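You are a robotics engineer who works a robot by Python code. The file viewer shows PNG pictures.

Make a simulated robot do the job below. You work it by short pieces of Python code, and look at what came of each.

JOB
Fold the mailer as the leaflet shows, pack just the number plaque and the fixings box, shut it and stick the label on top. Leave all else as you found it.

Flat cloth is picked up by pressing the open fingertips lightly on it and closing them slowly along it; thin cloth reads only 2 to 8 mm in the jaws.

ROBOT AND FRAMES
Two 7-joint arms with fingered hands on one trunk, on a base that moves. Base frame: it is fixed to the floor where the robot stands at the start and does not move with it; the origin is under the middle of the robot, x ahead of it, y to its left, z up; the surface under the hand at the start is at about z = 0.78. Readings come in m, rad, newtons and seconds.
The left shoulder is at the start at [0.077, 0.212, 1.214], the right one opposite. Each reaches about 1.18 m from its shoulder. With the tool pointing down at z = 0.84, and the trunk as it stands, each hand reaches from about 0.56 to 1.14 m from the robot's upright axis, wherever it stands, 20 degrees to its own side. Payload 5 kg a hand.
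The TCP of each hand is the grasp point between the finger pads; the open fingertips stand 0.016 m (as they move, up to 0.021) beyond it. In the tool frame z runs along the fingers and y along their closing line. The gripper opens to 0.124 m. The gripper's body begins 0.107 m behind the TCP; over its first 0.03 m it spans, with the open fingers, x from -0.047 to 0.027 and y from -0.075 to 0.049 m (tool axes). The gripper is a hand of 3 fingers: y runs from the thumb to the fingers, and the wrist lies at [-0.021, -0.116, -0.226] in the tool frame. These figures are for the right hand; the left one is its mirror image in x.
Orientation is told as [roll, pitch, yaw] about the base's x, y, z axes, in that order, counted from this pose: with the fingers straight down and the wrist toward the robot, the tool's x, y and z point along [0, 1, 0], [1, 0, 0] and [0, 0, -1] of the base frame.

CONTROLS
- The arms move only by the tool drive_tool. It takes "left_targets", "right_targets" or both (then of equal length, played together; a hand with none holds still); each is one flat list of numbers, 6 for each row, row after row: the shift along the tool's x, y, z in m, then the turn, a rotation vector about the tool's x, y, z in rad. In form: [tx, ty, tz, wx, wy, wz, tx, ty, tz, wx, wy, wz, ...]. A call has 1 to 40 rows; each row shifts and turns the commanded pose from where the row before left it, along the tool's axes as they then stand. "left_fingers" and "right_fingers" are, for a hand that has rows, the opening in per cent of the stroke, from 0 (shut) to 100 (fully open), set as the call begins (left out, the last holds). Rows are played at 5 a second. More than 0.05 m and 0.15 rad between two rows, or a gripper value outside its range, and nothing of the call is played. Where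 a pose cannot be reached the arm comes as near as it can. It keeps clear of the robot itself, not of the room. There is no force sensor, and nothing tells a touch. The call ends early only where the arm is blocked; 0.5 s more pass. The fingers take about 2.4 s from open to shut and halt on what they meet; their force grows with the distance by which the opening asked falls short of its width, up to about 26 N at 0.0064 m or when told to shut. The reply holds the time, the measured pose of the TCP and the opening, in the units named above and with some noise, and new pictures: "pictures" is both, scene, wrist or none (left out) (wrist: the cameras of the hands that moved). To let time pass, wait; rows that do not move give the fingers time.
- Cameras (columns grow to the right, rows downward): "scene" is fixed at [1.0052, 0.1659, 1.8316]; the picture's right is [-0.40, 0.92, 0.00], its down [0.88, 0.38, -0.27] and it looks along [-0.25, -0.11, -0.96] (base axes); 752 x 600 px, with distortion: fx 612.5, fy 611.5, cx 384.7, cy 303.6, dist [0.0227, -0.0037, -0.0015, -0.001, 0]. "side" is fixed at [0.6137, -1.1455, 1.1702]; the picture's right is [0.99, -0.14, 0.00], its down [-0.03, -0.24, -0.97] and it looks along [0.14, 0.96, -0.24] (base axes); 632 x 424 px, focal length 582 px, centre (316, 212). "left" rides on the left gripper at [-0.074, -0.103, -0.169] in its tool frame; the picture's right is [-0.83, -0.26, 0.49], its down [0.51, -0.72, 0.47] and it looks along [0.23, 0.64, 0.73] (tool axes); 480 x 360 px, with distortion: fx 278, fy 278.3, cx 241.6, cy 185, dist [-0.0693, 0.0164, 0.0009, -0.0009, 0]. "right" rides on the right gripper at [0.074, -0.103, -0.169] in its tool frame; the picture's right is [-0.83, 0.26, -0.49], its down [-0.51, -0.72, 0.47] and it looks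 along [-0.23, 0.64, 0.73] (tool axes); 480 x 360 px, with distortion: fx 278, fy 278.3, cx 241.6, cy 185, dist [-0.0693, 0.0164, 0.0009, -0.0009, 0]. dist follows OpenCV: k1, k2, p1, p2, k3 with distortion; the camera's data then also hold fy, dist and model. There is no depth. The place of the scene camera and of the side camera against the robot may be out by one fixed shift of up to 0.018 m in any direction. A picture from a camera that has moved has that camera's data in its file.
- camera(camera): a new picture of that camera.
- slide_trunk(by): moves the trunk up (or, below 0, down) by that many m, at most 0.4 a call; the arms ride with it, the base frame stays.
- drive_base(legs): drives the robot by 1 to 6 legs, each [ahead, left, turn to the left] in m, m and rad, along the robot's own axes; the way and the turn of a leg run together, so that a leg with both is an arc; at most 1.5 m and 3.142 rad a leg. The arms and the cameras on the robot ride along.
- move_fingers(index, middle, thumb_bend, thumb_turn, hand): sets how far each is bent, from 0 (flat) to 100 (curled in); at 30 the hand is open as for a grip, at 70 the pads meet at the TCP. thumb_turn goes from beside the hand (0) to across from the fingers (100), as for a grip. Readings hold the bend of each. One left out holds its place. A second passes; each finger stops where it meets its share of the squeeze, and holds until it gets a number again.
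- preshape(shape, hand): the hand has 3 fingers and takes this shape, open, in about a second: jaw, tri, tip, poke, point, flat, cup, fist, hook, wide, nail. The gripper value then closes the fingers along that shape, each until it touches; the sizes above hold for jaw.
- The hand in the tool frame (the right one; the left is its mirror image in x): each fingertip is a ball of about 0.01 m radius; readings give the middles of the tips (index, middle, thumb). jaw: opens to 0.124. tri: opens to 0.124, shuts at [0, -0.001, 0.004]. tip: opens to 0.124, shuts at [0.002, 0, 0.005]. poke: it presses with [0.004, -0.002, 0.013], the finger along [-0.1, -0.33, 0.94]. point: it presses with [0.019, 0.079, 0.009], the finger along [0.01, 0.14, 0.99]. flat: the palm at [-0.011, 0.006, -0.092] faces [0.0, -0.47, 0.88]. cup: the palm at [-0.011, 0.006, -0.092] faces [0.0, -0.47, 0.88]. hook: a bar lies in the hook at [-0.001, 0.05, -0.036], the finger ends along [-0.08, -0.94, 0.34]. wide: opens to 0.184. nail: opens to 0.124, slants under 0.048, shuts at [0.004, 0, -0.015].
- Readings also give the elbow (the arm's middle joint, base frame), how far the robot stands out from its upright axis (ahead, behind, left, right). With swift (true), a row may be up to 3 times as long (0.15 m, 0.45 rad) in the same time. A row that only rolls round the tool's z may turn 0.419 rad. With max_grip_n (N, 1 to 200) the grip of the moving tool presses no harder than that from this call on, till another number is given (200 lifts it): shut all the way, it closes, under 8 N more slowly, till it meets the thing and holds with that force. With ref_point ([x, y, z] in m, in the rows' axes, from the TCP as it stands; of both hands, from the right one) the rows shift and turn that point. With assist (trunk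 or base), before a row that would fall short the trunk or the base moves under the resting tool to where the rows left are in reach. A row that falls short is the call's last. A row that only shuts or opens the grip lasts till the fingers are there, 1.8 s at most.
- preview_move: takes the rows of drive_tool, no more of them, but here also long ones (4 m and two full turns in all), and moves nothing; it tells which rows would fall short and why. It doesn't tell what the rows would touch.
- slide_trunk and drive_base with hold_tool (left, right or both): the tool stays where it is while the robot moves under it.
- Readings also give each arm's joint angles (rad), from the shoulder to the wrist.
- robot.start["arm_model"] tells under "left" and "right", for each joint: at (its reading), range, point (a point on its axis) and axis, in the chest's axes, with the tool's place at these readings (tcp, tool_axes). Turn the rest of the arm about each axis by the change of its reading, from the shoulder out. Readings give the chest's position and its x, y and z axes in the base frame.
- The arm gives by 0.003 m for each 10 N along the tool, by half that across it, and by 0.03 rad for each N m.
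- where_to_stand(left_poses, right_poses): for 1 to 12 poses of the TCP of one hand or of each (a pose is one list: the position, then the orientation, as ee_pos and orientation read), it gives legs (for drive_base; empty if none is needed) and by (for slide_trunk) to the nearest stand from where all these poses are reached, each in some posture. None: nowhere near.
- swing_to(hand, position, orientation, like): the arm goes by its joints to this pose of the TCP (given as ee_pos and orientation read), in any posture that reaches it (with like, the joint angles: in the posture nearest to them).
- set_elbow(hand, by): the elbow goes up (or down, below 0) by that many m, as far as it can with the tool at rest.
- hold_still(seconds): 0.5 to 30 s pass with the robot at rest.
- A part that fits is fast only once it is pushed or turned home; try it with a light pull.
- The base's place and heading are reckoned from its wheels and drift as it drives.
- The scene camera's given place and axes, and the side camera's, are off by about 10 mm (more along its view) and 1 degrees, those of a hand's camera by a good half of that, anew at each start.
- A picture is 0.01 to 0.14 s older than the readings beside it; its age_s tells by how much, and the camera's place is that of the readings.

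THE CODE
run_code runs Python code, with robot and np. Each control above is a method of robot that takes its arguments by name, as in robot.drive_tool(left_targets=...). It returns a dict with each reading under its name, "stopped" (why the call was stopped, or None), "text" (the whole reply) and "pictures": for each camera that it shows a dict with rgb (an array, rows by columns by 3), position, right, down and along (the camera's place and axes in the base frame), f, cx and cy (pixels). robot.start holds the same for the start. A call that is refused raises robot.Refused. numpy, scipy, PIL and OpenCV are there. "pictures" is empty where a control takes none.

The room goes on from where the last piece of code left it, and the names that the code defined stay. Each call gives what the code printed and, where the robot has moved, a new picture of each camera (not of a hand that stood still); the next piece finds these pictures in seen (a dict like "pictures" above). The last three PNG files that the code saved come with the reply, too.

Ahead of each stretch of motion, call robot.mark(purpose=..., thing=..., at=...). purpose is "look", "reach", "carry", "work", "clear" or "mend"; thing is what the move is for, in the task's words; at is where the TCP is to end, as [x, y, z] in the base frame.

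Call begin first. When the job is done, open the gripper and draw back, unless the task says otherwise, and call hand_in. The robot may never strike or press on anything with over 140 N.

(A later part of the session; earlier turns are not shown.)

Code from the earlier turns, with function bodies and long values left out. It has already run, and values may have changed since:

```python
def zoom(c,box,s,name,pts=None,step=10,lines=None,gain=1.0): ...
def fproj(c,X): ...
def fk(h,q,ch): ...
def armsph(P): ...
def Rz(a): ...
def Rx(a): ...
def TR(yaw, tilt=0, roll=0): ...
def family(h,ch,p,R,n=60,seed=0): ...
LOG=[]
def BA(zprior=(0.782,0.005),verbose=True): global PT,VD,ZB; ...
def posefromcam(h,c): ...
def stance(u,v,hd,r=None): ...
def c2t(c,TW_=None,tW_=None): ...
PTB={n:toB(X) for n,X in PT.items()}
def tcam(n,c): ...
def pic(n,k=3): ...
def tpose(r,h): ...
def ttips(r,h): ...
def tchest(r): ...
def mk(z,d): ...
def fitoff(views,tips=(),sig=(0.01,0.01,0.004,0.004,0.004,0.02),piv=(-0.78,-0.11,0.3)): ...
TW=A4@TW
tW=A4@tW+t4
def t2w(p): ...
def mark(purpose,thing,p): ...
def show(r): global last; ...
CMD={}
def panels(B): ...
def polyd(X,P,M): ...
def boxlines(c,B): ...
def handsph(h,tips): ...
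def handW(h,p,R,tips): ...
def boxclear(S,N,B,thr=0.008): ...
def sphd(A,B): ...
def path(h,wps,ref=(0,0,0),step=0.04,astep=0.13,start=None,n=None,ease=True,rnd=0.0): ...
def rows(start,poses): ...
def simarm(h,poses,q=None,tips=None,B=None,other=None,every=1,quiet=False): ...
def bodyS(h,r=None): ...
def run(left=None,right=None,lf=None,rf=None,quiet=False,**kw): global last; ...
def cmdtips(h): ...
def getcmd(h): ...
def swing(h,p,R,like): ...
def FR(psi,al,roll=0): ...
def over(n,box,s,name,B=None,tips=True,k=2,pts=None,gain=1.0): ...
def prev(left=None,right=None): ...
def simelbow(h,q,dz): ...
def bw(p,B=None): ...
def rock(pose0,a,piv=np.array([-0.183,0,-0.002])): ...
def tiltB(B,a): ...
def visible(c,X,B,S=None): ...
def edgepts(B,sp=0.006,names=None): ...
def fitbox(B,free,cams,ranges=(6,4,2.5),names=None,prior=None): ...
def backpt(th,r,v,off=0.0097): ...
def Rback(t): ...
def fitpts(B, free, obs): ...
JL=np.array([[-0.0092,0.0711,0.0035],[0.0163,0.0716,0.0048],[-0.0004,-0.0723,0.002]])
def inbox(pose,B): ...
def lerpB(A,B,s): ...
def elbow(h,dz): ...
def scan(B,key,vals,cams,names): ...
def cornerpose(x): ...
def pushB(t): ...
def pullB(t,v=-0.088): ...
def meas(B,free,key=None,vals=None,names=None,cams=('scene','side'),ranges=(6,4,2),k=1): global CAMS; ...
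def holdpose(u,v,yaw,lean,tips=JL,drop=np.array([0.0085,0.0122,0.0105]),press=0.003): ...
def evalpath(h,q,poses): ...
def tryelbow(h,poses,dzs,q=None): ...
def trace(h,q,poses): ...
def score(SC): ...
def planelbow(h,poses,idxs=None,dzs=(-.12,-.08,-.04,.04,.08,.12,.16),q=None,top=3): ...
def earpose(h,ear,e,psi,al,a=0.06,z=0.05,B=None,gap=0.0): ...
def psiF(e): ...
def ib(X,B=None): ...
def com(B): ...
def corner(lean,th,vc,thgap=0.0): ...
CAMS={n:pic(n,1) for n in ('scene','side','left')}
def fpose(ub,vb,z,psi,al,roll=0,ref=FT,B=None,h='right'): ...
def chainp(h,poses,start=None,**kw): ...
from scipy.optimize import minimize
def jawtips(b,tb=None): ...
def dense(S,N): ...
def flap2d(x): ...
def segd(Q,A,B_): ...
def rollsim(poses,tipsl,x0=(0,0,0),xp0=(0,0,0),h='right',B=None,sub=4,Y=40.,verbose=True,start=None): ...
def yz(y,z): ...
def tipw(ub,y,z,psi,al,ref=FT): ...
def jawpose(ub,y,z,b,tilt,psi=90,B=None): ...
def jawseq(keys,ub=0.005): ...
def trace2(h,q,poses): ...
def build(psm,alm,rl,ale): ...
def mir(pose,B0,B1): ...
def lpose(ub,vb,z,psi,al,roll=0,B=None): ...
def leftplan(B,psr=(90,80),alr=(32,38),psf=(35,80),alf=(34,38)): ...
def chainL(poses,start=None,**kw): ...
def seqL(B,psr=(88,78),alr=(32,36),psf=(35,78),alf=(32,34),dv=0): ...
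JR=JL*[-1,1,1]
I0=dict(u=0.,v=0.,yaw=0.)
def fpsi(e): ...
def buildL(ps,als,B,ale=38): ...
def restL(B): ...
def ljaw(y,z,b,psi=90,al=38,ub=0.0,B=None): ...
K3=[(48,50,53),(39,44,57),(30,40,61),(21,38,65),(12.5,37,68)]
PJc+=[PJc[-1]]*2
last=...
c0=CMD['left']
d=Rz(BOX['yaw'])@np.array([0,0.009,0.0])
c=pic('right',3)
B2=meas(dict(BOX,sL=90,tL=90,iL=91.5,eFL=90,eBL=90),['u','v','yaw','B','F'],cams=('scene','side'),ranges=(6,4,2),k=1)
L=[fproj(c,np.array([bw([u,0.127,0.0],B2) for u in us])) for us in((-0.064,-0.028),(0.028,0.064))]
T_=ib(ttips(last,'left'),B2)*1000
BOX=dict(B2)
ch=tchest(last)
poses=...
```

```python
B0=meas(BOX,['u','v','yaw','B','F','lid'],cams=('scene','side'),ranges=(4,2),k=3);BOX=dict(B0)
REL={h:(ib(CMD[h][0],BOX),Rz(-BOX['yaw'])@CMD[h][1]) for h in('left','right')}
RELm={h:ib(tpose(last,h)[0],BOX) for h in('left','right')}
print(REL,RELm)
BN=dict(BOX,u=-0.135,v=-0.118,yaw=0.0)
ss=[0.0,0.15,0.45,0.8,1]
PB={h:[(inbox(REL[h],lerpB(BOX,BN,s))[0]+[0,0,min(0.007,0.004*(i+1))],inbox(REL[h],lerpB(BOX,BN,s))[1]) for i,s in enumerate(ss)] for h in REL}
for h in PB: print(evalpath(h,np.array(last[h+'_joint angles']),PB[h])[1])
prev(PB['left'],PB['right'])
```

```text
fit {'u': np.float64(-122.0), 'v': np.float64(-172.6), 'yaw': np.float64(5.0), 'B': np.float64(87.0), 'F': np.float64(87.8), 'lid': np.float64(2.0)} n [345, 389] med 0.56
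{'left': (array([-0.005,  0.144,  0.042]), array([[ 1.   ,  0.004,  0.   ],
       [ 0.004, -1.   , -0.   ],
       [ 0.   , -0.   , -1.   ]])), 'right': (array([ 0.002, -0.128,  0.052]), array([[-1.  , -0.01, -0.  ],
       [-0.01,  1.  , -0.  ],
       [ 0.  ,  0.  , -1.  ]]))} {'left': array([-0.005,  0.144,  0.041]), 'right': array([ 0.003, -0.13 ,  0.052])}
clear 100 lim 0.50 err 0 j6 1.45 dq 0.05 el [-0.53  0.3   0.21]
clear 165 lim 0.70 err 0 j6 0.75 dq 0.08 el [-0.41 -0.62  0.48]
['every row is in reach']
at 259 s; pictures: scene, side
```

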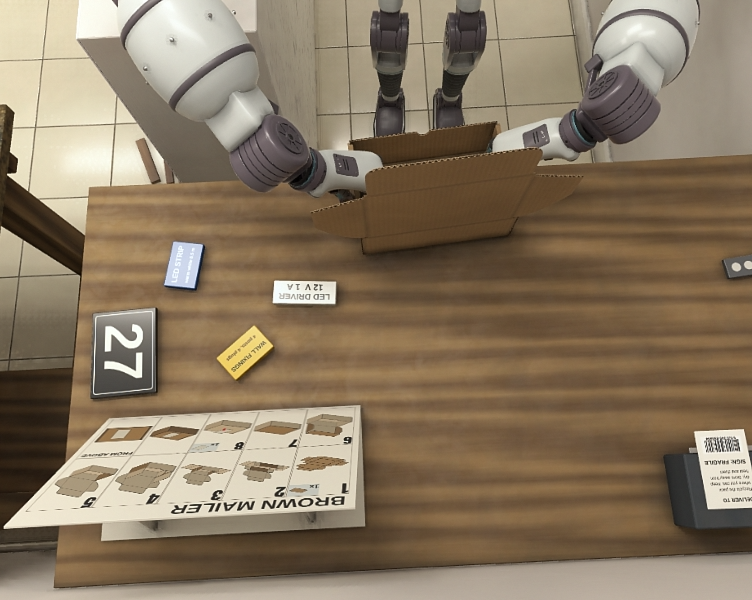

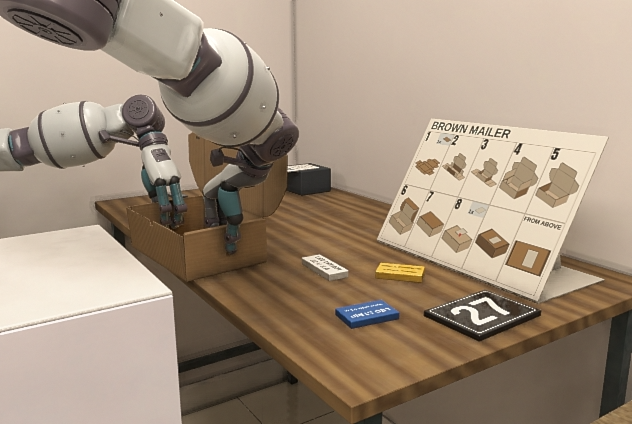

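```python
BN=dict(BOX,u=-0.122,v=-0.118,yaw=0.0)
PB={h:[(inbox(REL[h],lerpB(BOX,BN,s))[0]+[0,0,min(0.007,0.004*(i+1))],inbox(REL[h],lerpB(BOX,BN,s))[1]) for i,s in enumerate(ss)] for h in REL}
mark('carry','mailer (well onto the table)',PB['right'][-1][0]+[0.15,0,-0.007])
r=run(PB['left'],PB['right'])
Bpre=meas(dict(BN,z=0.007),['u','v','z','yaw','B','F'],cams=('scene','side'),ranges=(6,4,2),k=2)
Ppre={h:tpose(last,h) for h in REL};rpre=last
r=robot.drive_base(legs=[[0.15,0.008,0.0]]);show(r);print(r['robot x, y, heading'])
dl=np.mean([tpose(last,h)[0]-Ppre[h][0] for h in REL],0)
Bpost=meas(dict(Bpre,u=Bpre['u']+dl[0],v=Bpre['v']+dl[1]),['u','v','z','yaw','B','F'],cams=('scene','side'),ranges=(8,5,3,2),k=2)
print(dl,[np.round((ib(tpose(last,h)[0],Bpost)-ib(Ppre[h][0],Bpre))*1000,1) for h in REL])
T_=np.r_[ttips(last,'left'),ttips(last,'right')]
zoom(CAMS['scene'],(250,80,672,350),2.6,'a.png',lines=boxlines(CAMS['scene'],Bpost),pts=fproj(CAMS['scene'],T_))
zoom(CAMS['side'],(130,50,400,300),3.7,'b.png',lines=boxlines(CAMS['side'],Bpost),pts=fproj(CAMS['side'],T_))
```

```text
t 260.5 stopped None trunk [-0.549, 0.015]
  left tcp [-128.4   24.9   48.3] err [-1.4 -1.1 -0.7] [-0.1 -0.2  0.1] elbow [-0.52  0.29  0.21] q [ 0.63  0.49 -0.4   1.54  1.19 -1.5  -1.12] w 0.0142
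     tips [[-135.8, -0.3, 44.2], [-113.5, -0.9, 45.5], [-128.1, 24.2, 45.7]] [61.0, 61.0, 70.0, 100.0]
  right tcp [-120.9 -247.6   59.1] err [-1.1 -1.7  0.1] [ 0.1  0.2 -0.1] elbow [-0.41 -0.62  0.48] q [ 1.5   0.67 -1.84  1.44  2.09 -0.77 -1.21] w 0.0056
     tips [[-129.6, -236.0, 54.7], [-105.8, -236.4, 54.4], [-121.0, -261.5, 56.3]] [70.0, 70.0, 68.0, 100.0]
fit {'u': np.float64(-123.2), 'v': np.float64(-118.3), 'z': np.float64(9.3), 'yaw': np.float64(-0.3), 'B': np.float64(86.9), 'F': np.float64(85.9)} n [304, 362] med 0.53
t 262.5 stopped None trunk [-0.549, 0.015]
  left tcp [23.6 26.1 49.6] err [150.7   0.2   0.6] [-0.2 -0.1  0.3] elbow [-0.37  0.29  0.21] q [ 0.63  0.49 -0.4   1.54  1.19 -1.5  -1.12] w 0.0133
     tips [[14.6, 1.6, 46.3], [38.7, 0.4, 46.9], [23.9, 25.4, 47.0]] [61.0, 61.0, 70.0, 100.0]
  right tcp [  31.3 -246.9   60.5] err [151.1  -1.    1.5] [0.2 0.1 0. ] elbow [-0.26 -0.62  0.48] q [ 1.5   0.67 -1.83  1.44  2.09 -0.78 -1.21] w 0.0056
     tips [[22.7, -235.3, 56.1], [46.5, -235.6, 55.8], [31.2, -260.8, 57.6]] [70.0, 70.0, 68.0, 100.0]
[0.0403, -0.1276, 0.386]
fit {'u': np.float64(27.6), 'v': np.float64(-117.4), 'z': np.float64(9.5), 'yaw': np.float64(-0.2), 'B': np.float64(86.9), 'F': np.float64(86.1)} n [385, 428] med 0.5
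[0.152 0.001 0.001] [array([1.4, 0.4, 1.3]), array([ 1.3, -0.2,  1.4])]
at 263 s; pictures: scene, right, left, side, a.png, b.png
```

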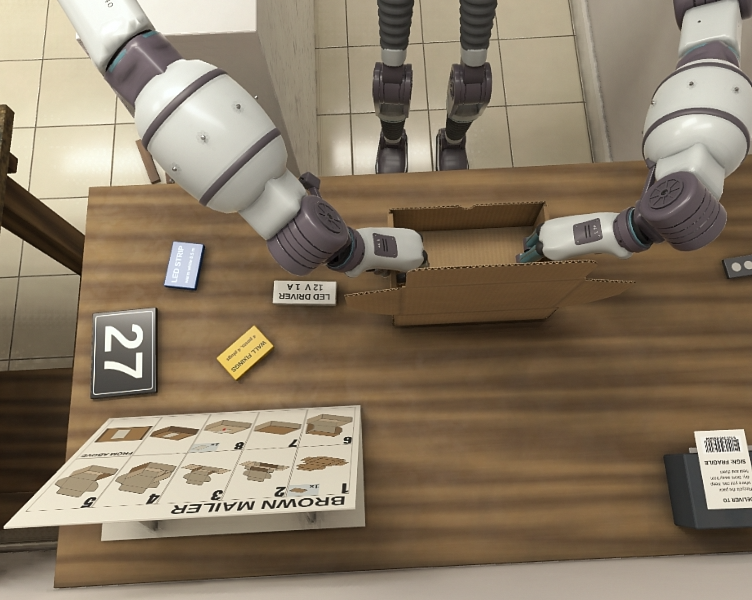

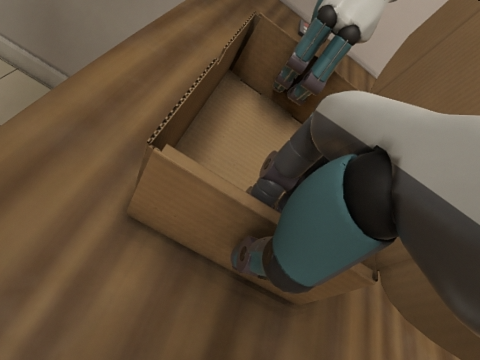

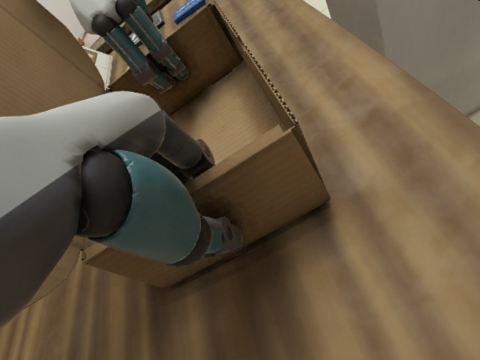

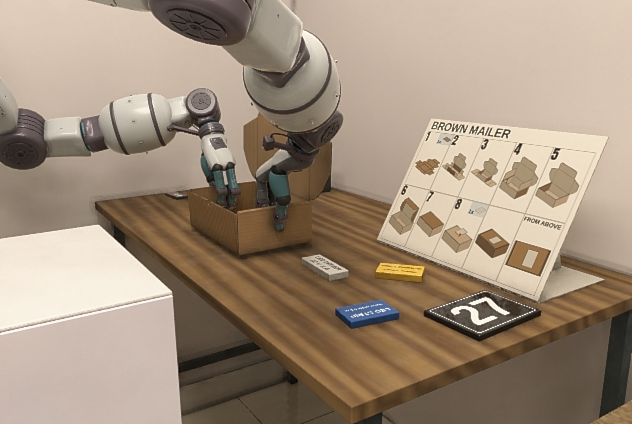

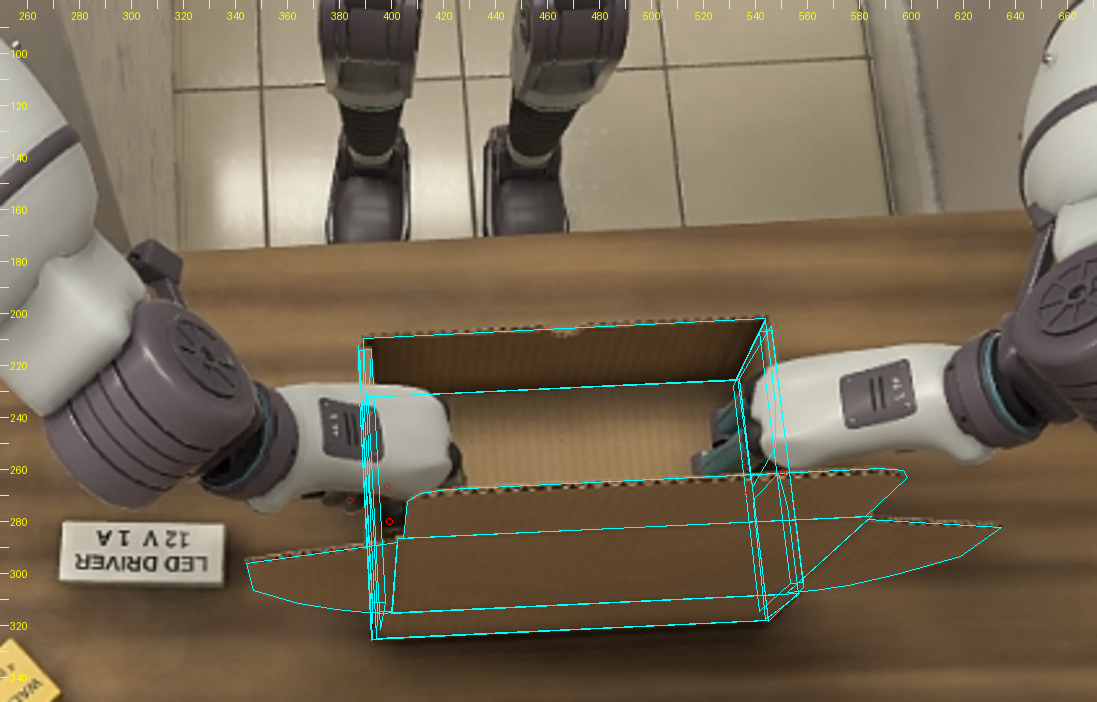

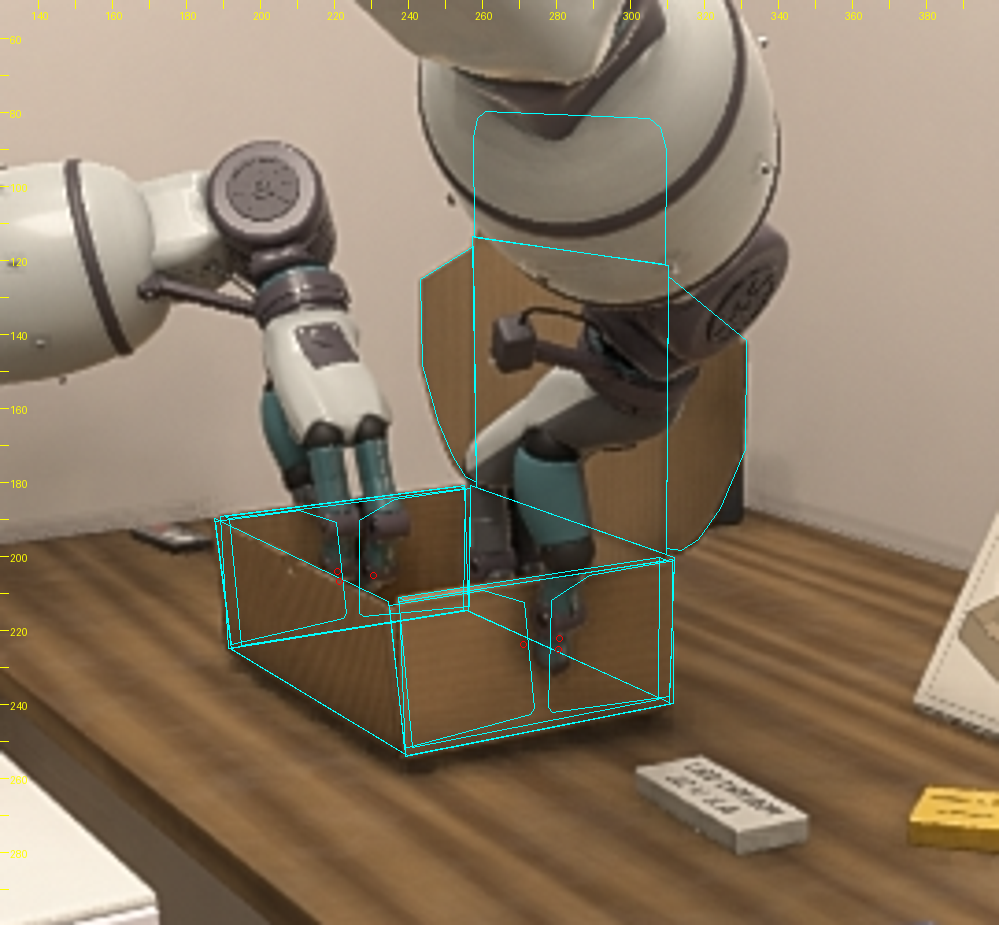

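```python
tW=tW-np.array([0.0013,0.0,0.0006])
for h in('left','right'): CMD[h]=getcmd(h);print(h,np.round((tpose(last,h)[0]-CMD[h][0])*1000,1))
BOX=dict(Bpost,z=0.0,lid=2.5);ch=tchest(last)
LEN=dict(lid=242,tuck=236,wL=159,wR=159,B=259)
def sdist(S,P,M):
    # signed distance of spheres to a panel: + on its outer side
    d=polyd(S[:,:3],P,M);c=-(S[:,:3]-P[0])@M[:3,2]
    return np.where((np.abs(d-np.abs(c))<2e-3)&(c<0)&(c>-0.012),c,d)-S[:,3]
def hsim(Ss,B,keys,pans,xp0=None,sub=3,verbose=True,names=None,lims={}):
    x=np.array([B.get(k,0.) for k in keys],float);xp=x.copy() if xp0 is None else np.array(xp0,float)
    K=np.array([LEN[k]/259*0.35/55 for k in keys]);out=[]
    for j,S1 in enumerate(Ss):
        for a in(np.arange(1,sub+1)/sub if j else [1]):
            S=S1 if j==0 else Ss[j-1]*(1-a)+S1*a;x0=x.copy()
            def pen(x):
                P=panels(dict(B,**dict(zip(keys,x))));return [np.maximum(0,-sdist(S,*P[k]))*1000 for k in pans]
            def E(x):
                d=np.abs(x-xp);e=(K*np.where(d<47,0.5*d*d,47*(d-23.5))+K*8*np.sqrt((x-x0)**2+0.05)).sum()*np.pi/180*1000
                return e+sum(0.5*2*q.max()**2 for q in pen(x))
            x=minimize(E,x,method='L-BFGS-B',bounds=[(max(v-12,lims.get(k,(-999,999))[0]),min(v+12,lims.get(k,(-999,999))[1])) for k,v in zip(keys,x)],options=dict(eps=1e-3,maxiter=40)).x;xp=np.clip(xp,x-47,x+47)
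        b=dict(B,**dict(zip(keys,map(float,x))));out.append(b)
        if verbose:
            P=panels(b);s=''
            for k,q in zip(pans,pen(x)):
                if q.max()>0.05:
                    i=q.argmax();M=P[k][1];l=M[:3,:3].T@(S[i,:3]-M[:3,3])*1000;s+=' %s:%s a%.0f b%.0f %.1fN'%(k,names[i] if names else i,l[0]-174.5,abs(l[1])-121,2*q.max())
            print(j,np.round(x),s)
    return out,xp
def wingpose(h,w,lam,a=0.08,b=0.064,gap=0.0,psi=90,al=38,T=None,B=None):
    B=dict(BOX if B is None else B);k='w'+h[0].upper();t=1 if h=='left' else -1;B[k]=w;B['lid']=lam;M=panels(B)[k][1]
    c=M[:3,:3]@np.array([0.1745+a,t*(0.121+b),-0.0113-gap])+M[:3,3];n=M[:3,2]
    T=jawtips(30)[:2] if T is None else T
    R=Rz(B['yaw'])@FR(-t*psi,al);T_=(T*([-1,1,1] if h=='left' else 1))@R.T;d=T_@n;wt=np.exp(d/0.004);wt/=wt.sum()
    ref=wt@T_;ref=ref+n*(d.max()-ref@n);return c-ref,R
WS=[(0,2.5),(10,5),(22,11),(35,17),(48,20),(62,20),(76,17),(90,12),(103,7),(115,1),(126,-6),(136,-11)]
PW=[wingpose('left',0,2.5,gap=0.008)]+[wingpose('left',*x) for x in WS]
SS=[dense(*handW('left',p,R,JL)) for p,R in PW]
ob,xp=hsim([s[0] for s in SS],BOX,['lid','wL'],['wL','lid','tuck'],names=SS[0][1],xp0=[0,0])
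```

```text
left [-0.2  0.3  0.3]
right [-0.7  0.2 -1.1]
0 [ 2. -0.] 
1 [3. 1.]  wL:idx a137 b74 0.5N
2 [7. 7.]  wL:idx a106 b65 0.9N
3 [13. 19.]  wL:idxT a80 b64 1.6N
4 [20. 30.]  wL:idxT a81 b63 2.4N
5 [26. 40.]  wL:idxT a84 b59 3.2N
6 [38. 42.]  wL:idxT a93 b47 4.0N
7 [51. 35.]  wL:idxT a103 b27 3.9N
8 [58. 15.]  wL:idxT a113 b10 3.0N
9 [58.  8.]  wL:idxT a119 b-3 0.8N lid:idxT a119 b-2 1.2N
10 [53.  7.]  lid:idxT a118 b-16 1.7N
11 [46.  6.]  lid:idxT a113 b-28 1.4N
12 [40.  5.]  lid:idxT a107 b-38 1.2N
at 263 s; pictures: scene, side
```

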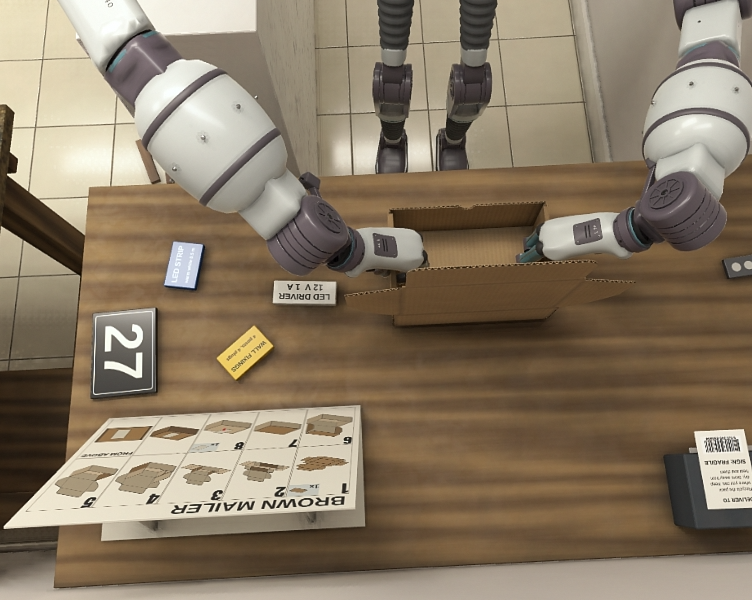

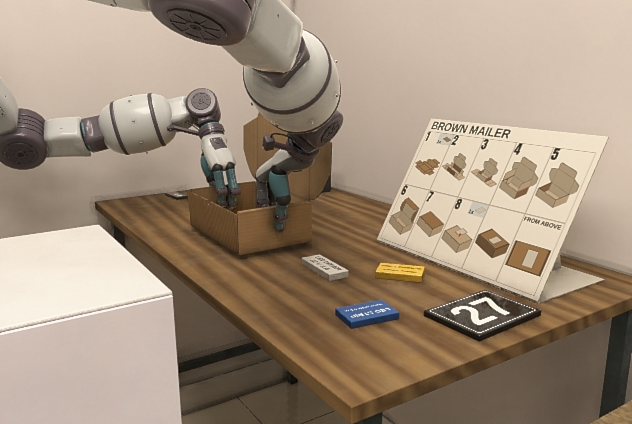

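```python
WS=[(0,2.5),(11,4),(24,7),(38,10),(52,11),(66,10),(80,8),(93,5),(105,2),(116,-3),(127,-7),(137,-10)]
for a_,b_ in[(0.032,0.058),(0.04,0.060)]:
    PW=[wingpose('left',0,2.5,a=a_,b=b_,gap=0.009)]+[wingpose('left',*x,a=a_,b=b_) for x in WS]
    SS=[dense(*handW('left',p,R,JL)) for p,R in PW]
    ob,xp=hsim([s[0] for s in SS],BOX,['lid','wL'],['wL','lid','tuck'],names=SS[0][1],xp0=[0,0]);print(xp)
    print([np.round(ib(p+R@JL[0],BOX)*1000).tolist() for p,R in PW[::2]])
```

```text
0 [ 2. -0.] 
1 [3. 3.]  wL:idx a110 b80 0.5N
2 [ 5. 11.]  wL:idx a58 b59 1.3N
3 [ 8. 22.]  wL:idx a41 b58 2.0N
4 [ 9. 36.]  wL:idx a40 b58 3.0N
5 [10. 50.]  wL:idx a40 b59 3.7N
6 [10. 64.]  wL:idx a45 b60 3.7N
7 [10. 79.]  wL:mid a59 b35 6.1N
8 [ 2. 98.]  wL:mid a57 b50 4.3N
9 [ -3. 108.]  wL:mid a55 b61 3.5N
10 [ -6. 118.]  wL:mid a56 b66 3.3N
11 [-21. 113.]  wL:mid a70 b88 2.9N
12 [-19.  91.]  wL:palm a134 b87 2.1N
[ 0.    76.461]
[[112.0, 179.0, 119.0], [91.0, 180.0, 119.0], [60.0, 174.0, 116.0], [37.0, 156.0, 113.0], [16.0, 130.0, 118.0], [13.0, 107.0, 126.0], [26.0, 87.0, 130.0]]
0 [ 2. -0.] 
1 [3. 3.]  wL:idx a114 b80 0.5N
2 [ 5. 10.]  wL:idx a66 b61 1.2N
3 [ 8. 22.]  wL:idx a45 b60 2.0N
4 [ 9. 36.]  wL:idx a44 b60 2.9N
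5 [11. 50.]  wL:idx a44 b61 3.6N
6 [11. 64.]  wL:idx a46 b61 3.5N
7 [11. 78.]  wL:mid a67 b36 6.1N
8 [ 2. 98.]  wL:mid a64 b53 4.1N
9 [ -3. 108.]  wL:mid a63 b64 3.4N
10 [ -7. 117.]  wL:mid a63 b69 3.1N
11 [-11. 126.]  wL:mid a64 b71 3.0N
12 [-24. 119.]  wL:mid a71 b90 2.1N
[ 0.    83.843]
[[112.0, 181.0, 127.0], [90.0, 182.0, 127.0], [58.0, 175.0, 123.0], [35.0, 156.0, 121.0], [14.0, 130.0, 126.0], [12.0, 106.0, 134.0], [27.0, 85.0, 138.0]]
at 263 s; pictures: none, as the robot has not moved
```

```python
WS=[(0,2.5,58),(11,4,58),(24,7,58),(38,10,58),(52,11,58),(66,10,58),(79,8,57),(91,5,55),(102,1,52),(112,-4,49),(122,-9,46),(130,-12,45)]
def wingpath(h,B=None): return [wingpose(h,0,2.5,a=0.036,b=0.058,gap=0.009,B=B)]+[wingpose(h,w,l,a=0.036,b=b/1000,B=B) for w,l,b in WS]
PW=wingpath('left')
SS=[dense(*handW('left',p,R,JL)) for p,R in PW]
ob,xp=hsim([s[0] for s in SS],BOX,['lid','wL'],['wL','lid','tuck'],names=SS[0][1],xp0=[0,0]);print(xp)
cp=corner(27,87,-0.002);cp=(cp[0]+np.array([0.0,0,-0.0058]),cp[1])
HR=mir(cp,I0,BOX);print(np.round(ib(HR[0]+JR@HR[1].T,BOX)*1000,1))
# set down, open, then travel
dn={h:(CMD[h][0]+[0,0,-0.0085],CMD[h][1]) for h in CMD}
PRh=path('right',[(bw([0.005,-0.118,0.112]),None),(bw([0.02,-0.04,0.112]),Rz(BOX['yaw'])@FR(92,38,-14)),(HR[0]+Rz(BOX['yaw'])@[-0.010,0,0.03],HR[1]),HR],rnd=0.45,n=12,start=dn['right'])
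PLw=path('left',[(bw([-0.004,0.165,0.112]),None),(bw([0.02,0.285,0.125]),None),(bw([0.135,0.29,0.125]),PW[0][1]),PW[0]],rnd=0.45,n=12,start=dn['left'])
qr=simarm('right',PRh,tips=JR,B=BOX,every=2)
SRh=np.r_[handW('right',*HR,JR)[0],armsph(fk('right',qr,ch)[2])];NR=handW('right',*HR,JR)[1]+['arm']*15
ql=simarm('left',PLw+PW[1:],tips=JL,B=[BOX]*12+ob[1:],other=[handW('right',*p,JR)[0] for p in PRh]+[SRh]*12)
for b in ob[1::2]: print({k:v for k,v in boxclear(SRh,NR,b,0.03).items() if k in('lid','wL','wR','tuck')})
```

```text
0 [ 2. -0.] 
1 [3. 3.]  wL:idx a114 b80 0.5N
2 [ 5. 11.]  wL:idx a62 b59 1.2N
3 [ 7. 22.]  wL:idx a41 b58 2.0N
4 [ 8. 37.]  wL:idx a40 b59 3.1N
5 [ 9. 50.]  wL:idx a44 b59 3.6N
6 [10. 64.]  wL:idx a45 b60 3.6N
7 [10. 77.]  wL:mid a62 b34 6.4N
8 [ 2. 97.]  wL:mid a61 b46 4.6N
9 [ -3. 106.]  wL:mid a60 b54 4.0N
10 [ -8. 114.]  wL:mid a61 b57 3.8N
11 [-12. 121.]  wL:mid a61 b57 3.8N
12 [-15. 127.]  wL:mid a61 b58 3.7N
[ 0.    79.741]
[[ 53.9  72.2   2.7]
 [ 77.   74.8  13.1]
 [ 75.4 -69.8   4.7]]
 0 e0 el[-0.25 -0.62  0.48] lim0.73 arm 192 driver hand 47 driver {}
 2 e0 el[-0.25 -0.62  0.5 ] lim0.73 arm 231 lf2 hand 91 driver {}
 4 e0 el[-0.24 -0.6   0.5 ] lim0.73 arm 241 lf2 hand 99 table {}
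 6 e0 el[-0.22 -0.58  0.5 ] lim0.71 arm 241 table hand 85 table {}
 8 e0 el[-0.22 -0.57  0.47] lim0.67 arm 196 table hand 47 table {}
10 e0 el[-0.22 -0.55  0.45] lim0.65 arm 149 table hand 6 table {'base': 'idxT 4', 'B': 'midT 3'}
11 e0 el[-0.22 -0.54  0.44] lim0.67 arm 138 table hand -5 table {'base': 'idxT -7', 'B': 'midT -1'}
 0 e0 el[-0.37  0.3   0.21] lim0.50 arm 101 wallL hand 43 table other 98 {}
 1 e0 el[-0.36  0.31  0.22] lim0.46 arm 92 wallL hand 74 table other 102 {}
 2 e0 el[-0.36  0.32  0.23] lim0.43 arm 82 wallL hand 97 table other 109 {}
 3 e0 el[-0.36  0.33  0.24] lim0.41 arm 69 wallL hand 103 table other 119 {}
 4 e0 el[-0.36  0.34  0.25] lim0.40 arm 57 wallL hand 107 table other 127 {}
 5 e0 el[-0.36  0.35  0.25] lim0.38 arm 46 wallL hand 110 table other 136 {}
 6 e0 el[-0.35  0.35  0.26] lim0.37 arm 45 wallL hand 112 table other 142 {}
 7 e0 el[-0.32  0.34  0.28] lim0.36 arm 60 wallL hand 112 table other 141 {'wL': 'mid 2'}
 8 e0 el[-0.29  0.32  0.29] lim0.36 arm 76 wallL hand 112 table other 139 {}
 9 e0 el[-0.26  0.31  0.31] lim0.36 arm 94 wallL hand 112 table other 141 {}
10 e0 el[-0.26  0.3   0.3 ] lim0.37 arm 102 wallL hand 113 table other 125 {}
11 e0 el[-0.27  0.29  0.3 ] lim0.38 arm 105 wallL hand 114 table other 114 {'wL': 'idx 4'}
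12 e0 el[-0.27  0.3   0.29] lim0.37 arm 100 wallL hand 114 table other 110 {'wL': 'idx -0'}
13 e0 el[-0.28  0.31  0.29] lim0.37 arm 93 wallL hand 114 table other 107 {'wL': 'idx -1'}
14 e0 el[-0.3   0.31  0.28] lim0.37 arm 85 wallL hand 113 table other 101 {'wL': 'idx -1'}
15 e0 el[-0.31  0.32  0.27] lim0.37 arm 80 wallL hand 110 table other 94 {'wL': 'idx -1'}
16 e0 el[-0.32  0.32  0.26] lim0.38 arm 77 wallL hand 108 table other 85 {'wL': 'idx -2'}
17 e0 el[-0.33  0.32  0.26] lim0.38 arm 77 wallL hand 108 table other 76 {'wL': 'idx -2'}
18 e0 el[-0.33  0.32  0.25] lim0.39 arm 78 wallL hand 109 table other 66 {'wL': 'mid -3'}
19 e0 el[-0.33  0.32  0.25] lim0.39 arm 80 wallL hand 113 table other 58 {'wL': 'mid -2'}
20 e0 el[-0.33  0.32  0.25] lim0.39 arm 83 wallL hand 117 table other 53 {'wL': 'mid -2'}
21 e0 el[-0.33  0.31  0.25] lim0.39 arm 88 wallL hand 121 table other 49 {'wL': 'mid -2'}
22 e0 el[-0.32  0.31  0.25] lim0.38 arm 95 wallL hand 124 table other 47 {'wL': 'mid -2'}
23 e0 el[-0.31  0.3   0.25] lim0.39 arm 100 wallL hand 125 table other 44 {'wL': 'mid -2'}
{}
{'lid': 'arm 24', 'wR': 'arm 23'}
{'lid': 'arm 19', 'tuck': 'arm 25', 'wR': 'arm 19'}
{'lid': 'arm 18', 'tuck': 'arm 24', 'wR': 'arm 18'}
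{}
{}
at 263 s; pictures: none, as the robot has not moved
```

```python
mark('carry','mailer (set down)',dn['right'][0])
r=run(path('left',[dn['left']],n=2,ease=False),path('right',[dn['right']],n=2,ease=False),quiet=True)
mark('clear','mailer side walls',dn['right'][0]+[0,0,0.065])
up={h:[CMD[h]]*2+[(CMD[h][0]*[1,1,0]+[0,0,z_],CMD[h][1]) for z_ in(0.062,0.09,0.114)] for h in CMD}
r=run(up['left'],up['right'],lf=100,rf=100)
B2=meas(BOX,['u','v','yaw','B','F','lid','sL'],cams=('scene','side'),ranges=(6,4,2),k=2)
zoom(CAMS['scene'],(330,160,650,350),3.4,'a.png',lines=boxlines(CAMS['scene'],B2))
```

```text
t 270.1 stopped None trunk [-0.549, 0.015]
  left tcp [ 22.8  25.  114.1] err [ 0.3 -0.8  0.1] [0.  0.1 0. ] elbow [-0.36  0.31  0.22] q [ 0.67  0.51 -0.39  1.63  1.23 -1.57 -1.02] w 0.1158
     tips [[14.1, -45.6, 110.0], [39.2, -45.6, 109.7], [21.8, 97.2, 111.4]] [31.0, 30.0, 34.0, 97.0]
  right tcp [  29.9 -246.6  112.2] err [-0.8  0.5 -1.8] [ 0.  -0.   0.1] elbow [-0.26 -0.63  0.5 ] q [ 1.57  0.7  -1.83  1.52  2.08 -0.81 -1.14] w 0.1166
     tips [[19.7, -175.5, 108.5], [45.4, -176.2, 107.4], [30.7, -318.4, 110.4]] [31.0, 30.0, 33.0, 97.0]
fit {'u': np.float64(25.7), 'v': np.float64(-116.7), 'yaw': np.float64(-0.3), 'B': np.float64(87.5), 'F': np.float64(85.4), 'lid': np.float64(1.1), 'sL': np.float64(88.6)} n [338, 458] med 0.67
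at 271 s; pictures: scene, right, left, side, a.png
```

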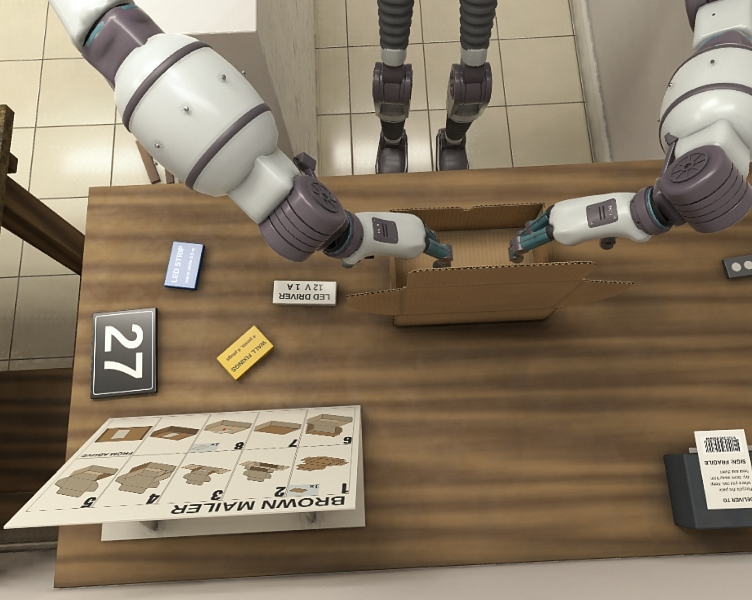

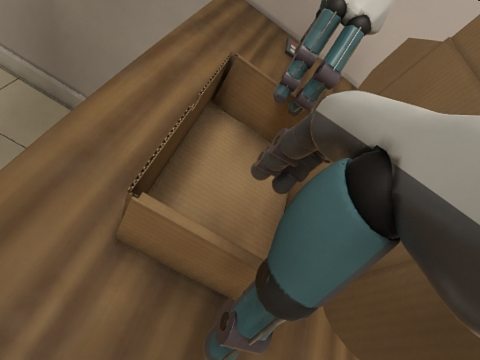

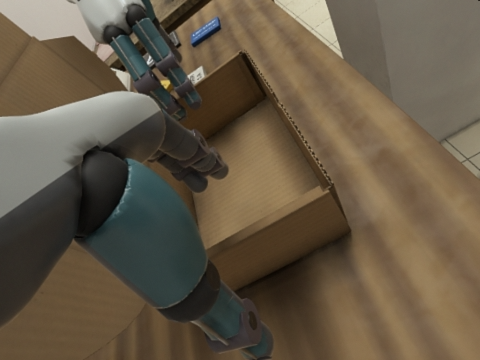

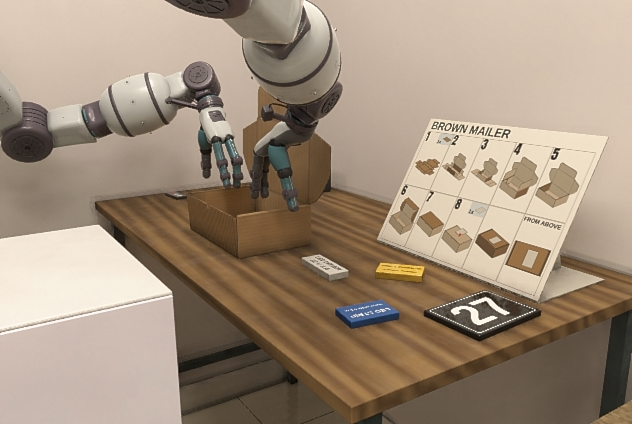

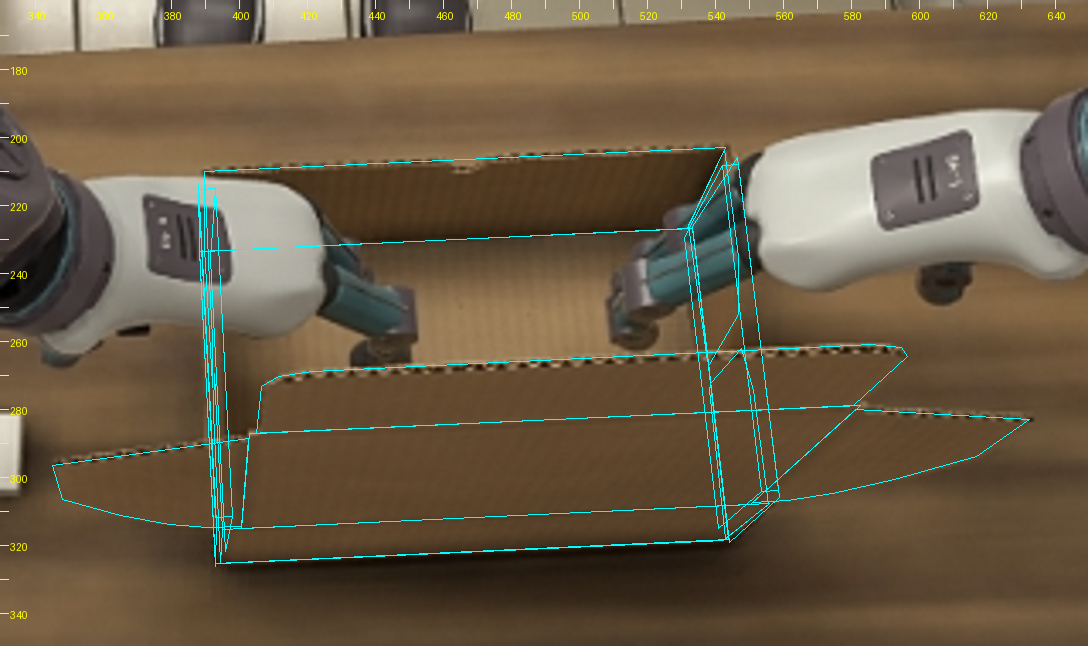

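```python
BOX=dict(B2,sL=90.)
PW=wingpath('left');HR=mir(cp,I0,BOX)
PRh=path('right',[(bw([0.02,-0.04,0.112]),Rz(BOX['yaw'])@FR(92,38,-14)),(HR[0]+Rz(BOX['yaw'])@[-0.010,0,0.03],HR[1]),HR],rnd=0.45,n=11)
PLw=path('left',[(bw([0.035,0.30,0.125]),None),(bw([0.135,0.30,0.125]),PW[0][1]),PW[0]],rnd=0.45,n=11)
ql=simarm('left',PLw,tips=JL,B=BOX,every=1,quiet=False)
if prev(PLw+PW[1:],PRh):
    mark('reach','mailer: left lid wing',PW[0][0])
    r=run(PLw,PRh)
    if not r['stopped']:
        mark('work','mailer: left lid wing',PW[-1][0])
        r=run(PW[1:6],None)
        B2=meas(dict(BOX,wL=50,lid=9),['u','v','yaw','B','lid','wL'],cams=('scene','side'),ranges=(10,6,4,2),k=1)
        zoom(CAMS['scene'],(330,160,700,350),3,'a.png',lines=boxlines(CAMS['scene'],B2))
        zoom(CAMS['side'],(160,50,400,280),4,'b.png',lines=boxlines(CAMS['side'],B2))
```

```text
0 e0 el[-0.35  0.31  0.23] lim0.43 arm 88 wallL hand 102 table {}
 1 e0 el[-0.35  0.32  0.24] lim0.41 arm 76 wallL hand 105 table {}
 2 e0 el[-0.35  0.34  0.24] lim0.40 arm 64 wallL hand 107 table {}
 3 e0 el[-0.35  0.35  0.25] lim0.39 arm 54 wallL hand 109 table {}
 4 e0 el[-0.35  0.36  0.26] lim0.37 arm 44 wallL hand 111 table {}
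 5 e0 el[-0.34  0.36  0.27] lim0.36 arm 45 wallL hand 107 wallL {}
 6 e0 el[-0.31  0.34  0.28] lim0.36 arm 60 wallL hand 106 wallL {}
 7 e0 el[-0.28  0.32  0.3 ] lim0.35 arm 78 wallL hand 106 wallL {}
 8 e0 el[-0.26  0.31  0.31] lim0.36 arm 93 wallL hand 112 table {}
 9 e0 el[-0.27  0.3   0.3 ] lim0.37 arm 100 wallL hand 113 table {}
10 e0 el[-0.27  0.3   0.3 ] lim0.37 arm 103 wallL hand 114 table {'wL': 'idx 2'}
['every row is in reach']
t 276.3 stopped None trunk [-0.549, 0.015]
  left tcp [147.1 132.4 126.8] err [ 0.7 -0.4  0.1] [ 0.1 -0.   0.1] elbow [-0.26  0.3   0.3 ] q [ 0.94  0.5  -0.39  1.13  1.28 -1.63 -1.33] w 0.1158
     tips [[137.5, 61.8, 122.6], [162.6, 61.5, 122.2], [147.0, 204.6, 124.3]] [31.0, 30.0, 34.0, 97.0]
  right tcp [  90.1 -114.2   13. ] err [-3.2  0.8  4.6] [0.4 0.  0.3] elbow [-0.22 -0.54  0.44] q [ 1.44  0.49 -1.9   1.43  1.73 -0.29 -1.17] w 0.1147
     tips [[77.2, -43.3, 8.6], [99.7, -42.8, 18.0], [98.8, -187.0, 9.1]] [31.0, 30.0, 34.0, 98.0]
t 277.9 stopped None trunk [-0.549, 0.015]
  left tcp [ 82.3 122.  120.9] err [0.2 2.  0.4] [ 0.1 -0.1  0.4] elbow [-0.32  0.33  0.26] q [ 0.78  0.56 -0.35  1.39  1.3  -1.62 -1.22] w 0.1156
     tips [[73.3, 51.9, 117.2], [98.2, 51.2, 116.3], [81.8, 194.2, 118.4]] [31.0, 30.0, 34.0, 97.0]
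  right tcp [  89.7 -111.4   16.2] err [-3.5  3.6  7.8] [ 0.9 -0.1  0.3] elbow [-0.22 -0.54  0.44] q [ 1.44  0.49 -1.89  1.44  1.74 -0.3  -1.18] w 0.112
     tips [[78.9, -50.1, 9.9], [99.3, -40.0, 21.9], [97.4, -179.0, 11.6]] [35.0, 30.0, 36.0, 98.0]
fit {'u': np.float64(25.2), 'v': np.float64(-116.2), 'yaw': np.float64(-0.4), 'B': np.float64(89.0), 'lid': np.float64(6.3), 'wL': np.float64(48.5)} n [431, 413] med 0.71
at 278 s; pictures: scene, right, left, side, a.png, b.png
```

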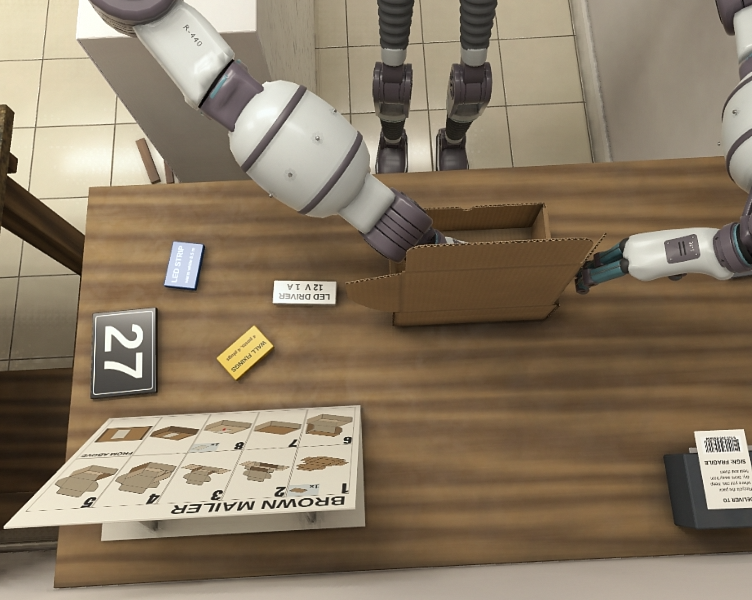

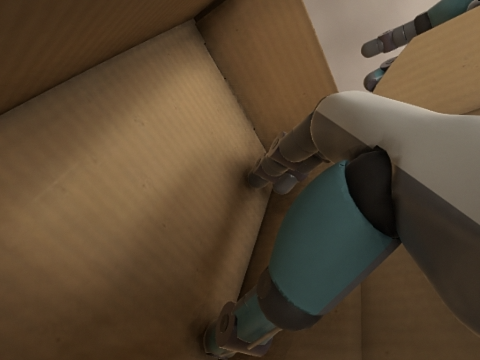

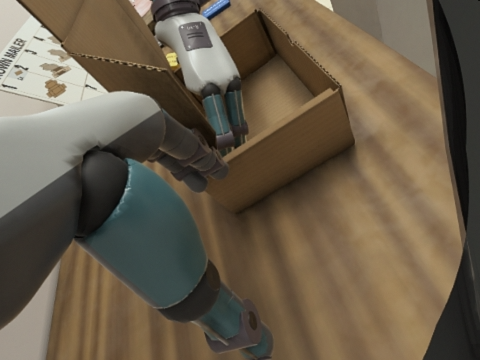

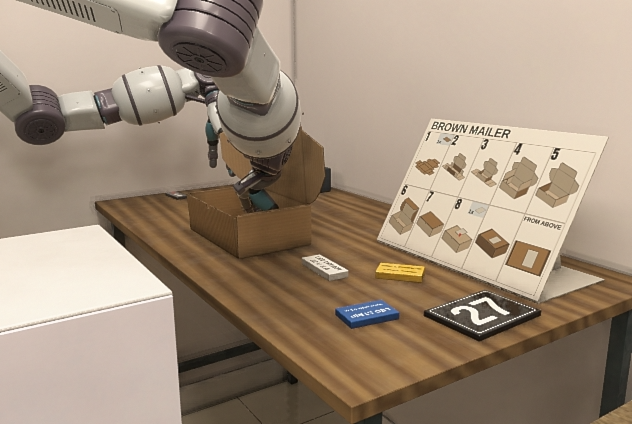

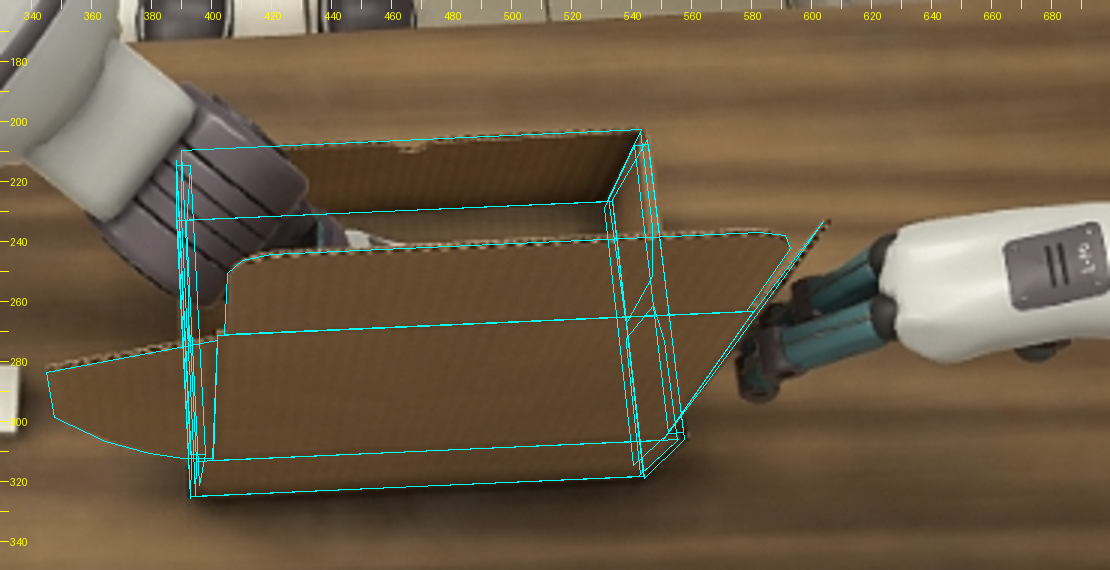

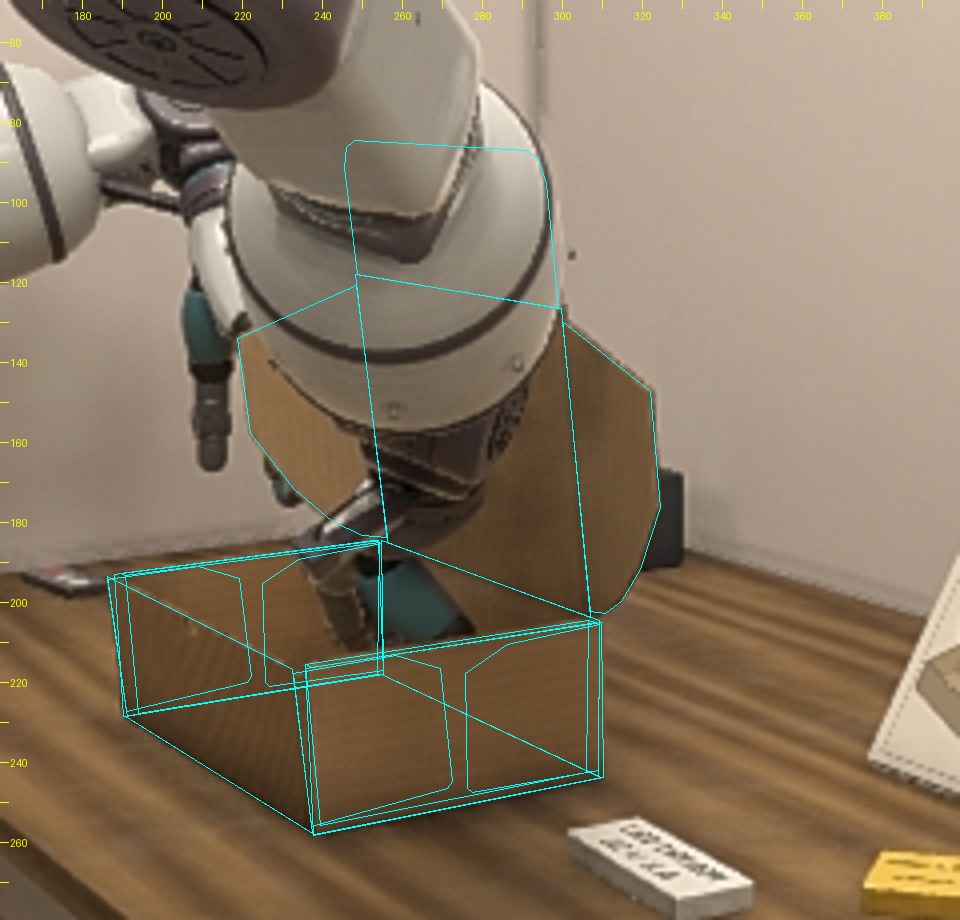

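```python
r=run(PW[6:12],None)
B2=meas(dict(B2,wL=120,lid=-8,B=87),['u','v','yaw','B','lid','wL'],key='lid',vals=np.arange(-24,4,1.),names=['tuck','wR'],cams=('scene','side','left'),ranges=(8,5,3,2),k=1)
T_=ttips(last,'left')
zoom(CAMS['scene'],(330,160,700,380),3,'a.png',lines=boxlines(CAMS['scene'],B2),pts=fproj(CAMS['scene'],T_))
zoom(CAMS['left'],(0,0,330,240),3,'b.png',lines=[l for k,l in zip(panels(B2),boxlines(CAMS['left'],B2)) if k in('wL','lid')],gain=1.4)
print(np.round(ib(T_,B2)*1000))
```

```text
t 282.1 stopped None trunk [-0.549, 0.015]
  left tcp [ 65.4  61.9 139.6] err [1.3 0.7 3.4] [-0. -0.  0.] elbow [-0.32  0.31  0.25] q [ 0.77  0.52 -0.38  1.5   1.27 -1.62 -1.1 ] w 0.1148
     tips [[57.5, -8.5, 135.8], [80.2, -9.2, 134.1], [65.3, 134.1, 137.0]] [31.0, 30.0, 34.0, 97.0]
  right tcp [  90.6 -112.3   16.5] err [-2.6  2.7  8.1] [ 0.8 -0.1  0.4] elbow [-0.22 -0.54  0.44] q [ 1.44  0.49 -1.9   1.43  1.74 -0.3  -1.17] w 0.1092
     tips [[79.8, -48.6, 9.2], [100.2, -40.9, 22.1], [98.3, -181.0, 11.7]] [35.0, 30.0, 38.0, 98.0]
lid best -2.0 18.8 median 8.0
fit {'u': np.float64(27.7), 'v': np.float64(-115.7), 'yaw': np.float64(0.2), 'B': np.float64(88.0), 'lid': np.float64(-3.0), 'wL': np.float64(129.9)} n [446, 479, 392] med 0.75
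[[ 30. 107. 136.]
 [ 53. 106. 134.]
 [ 39. 250. 137.]]
at 283 s; pictures: scene, right, left, side, a.png, b.png
```

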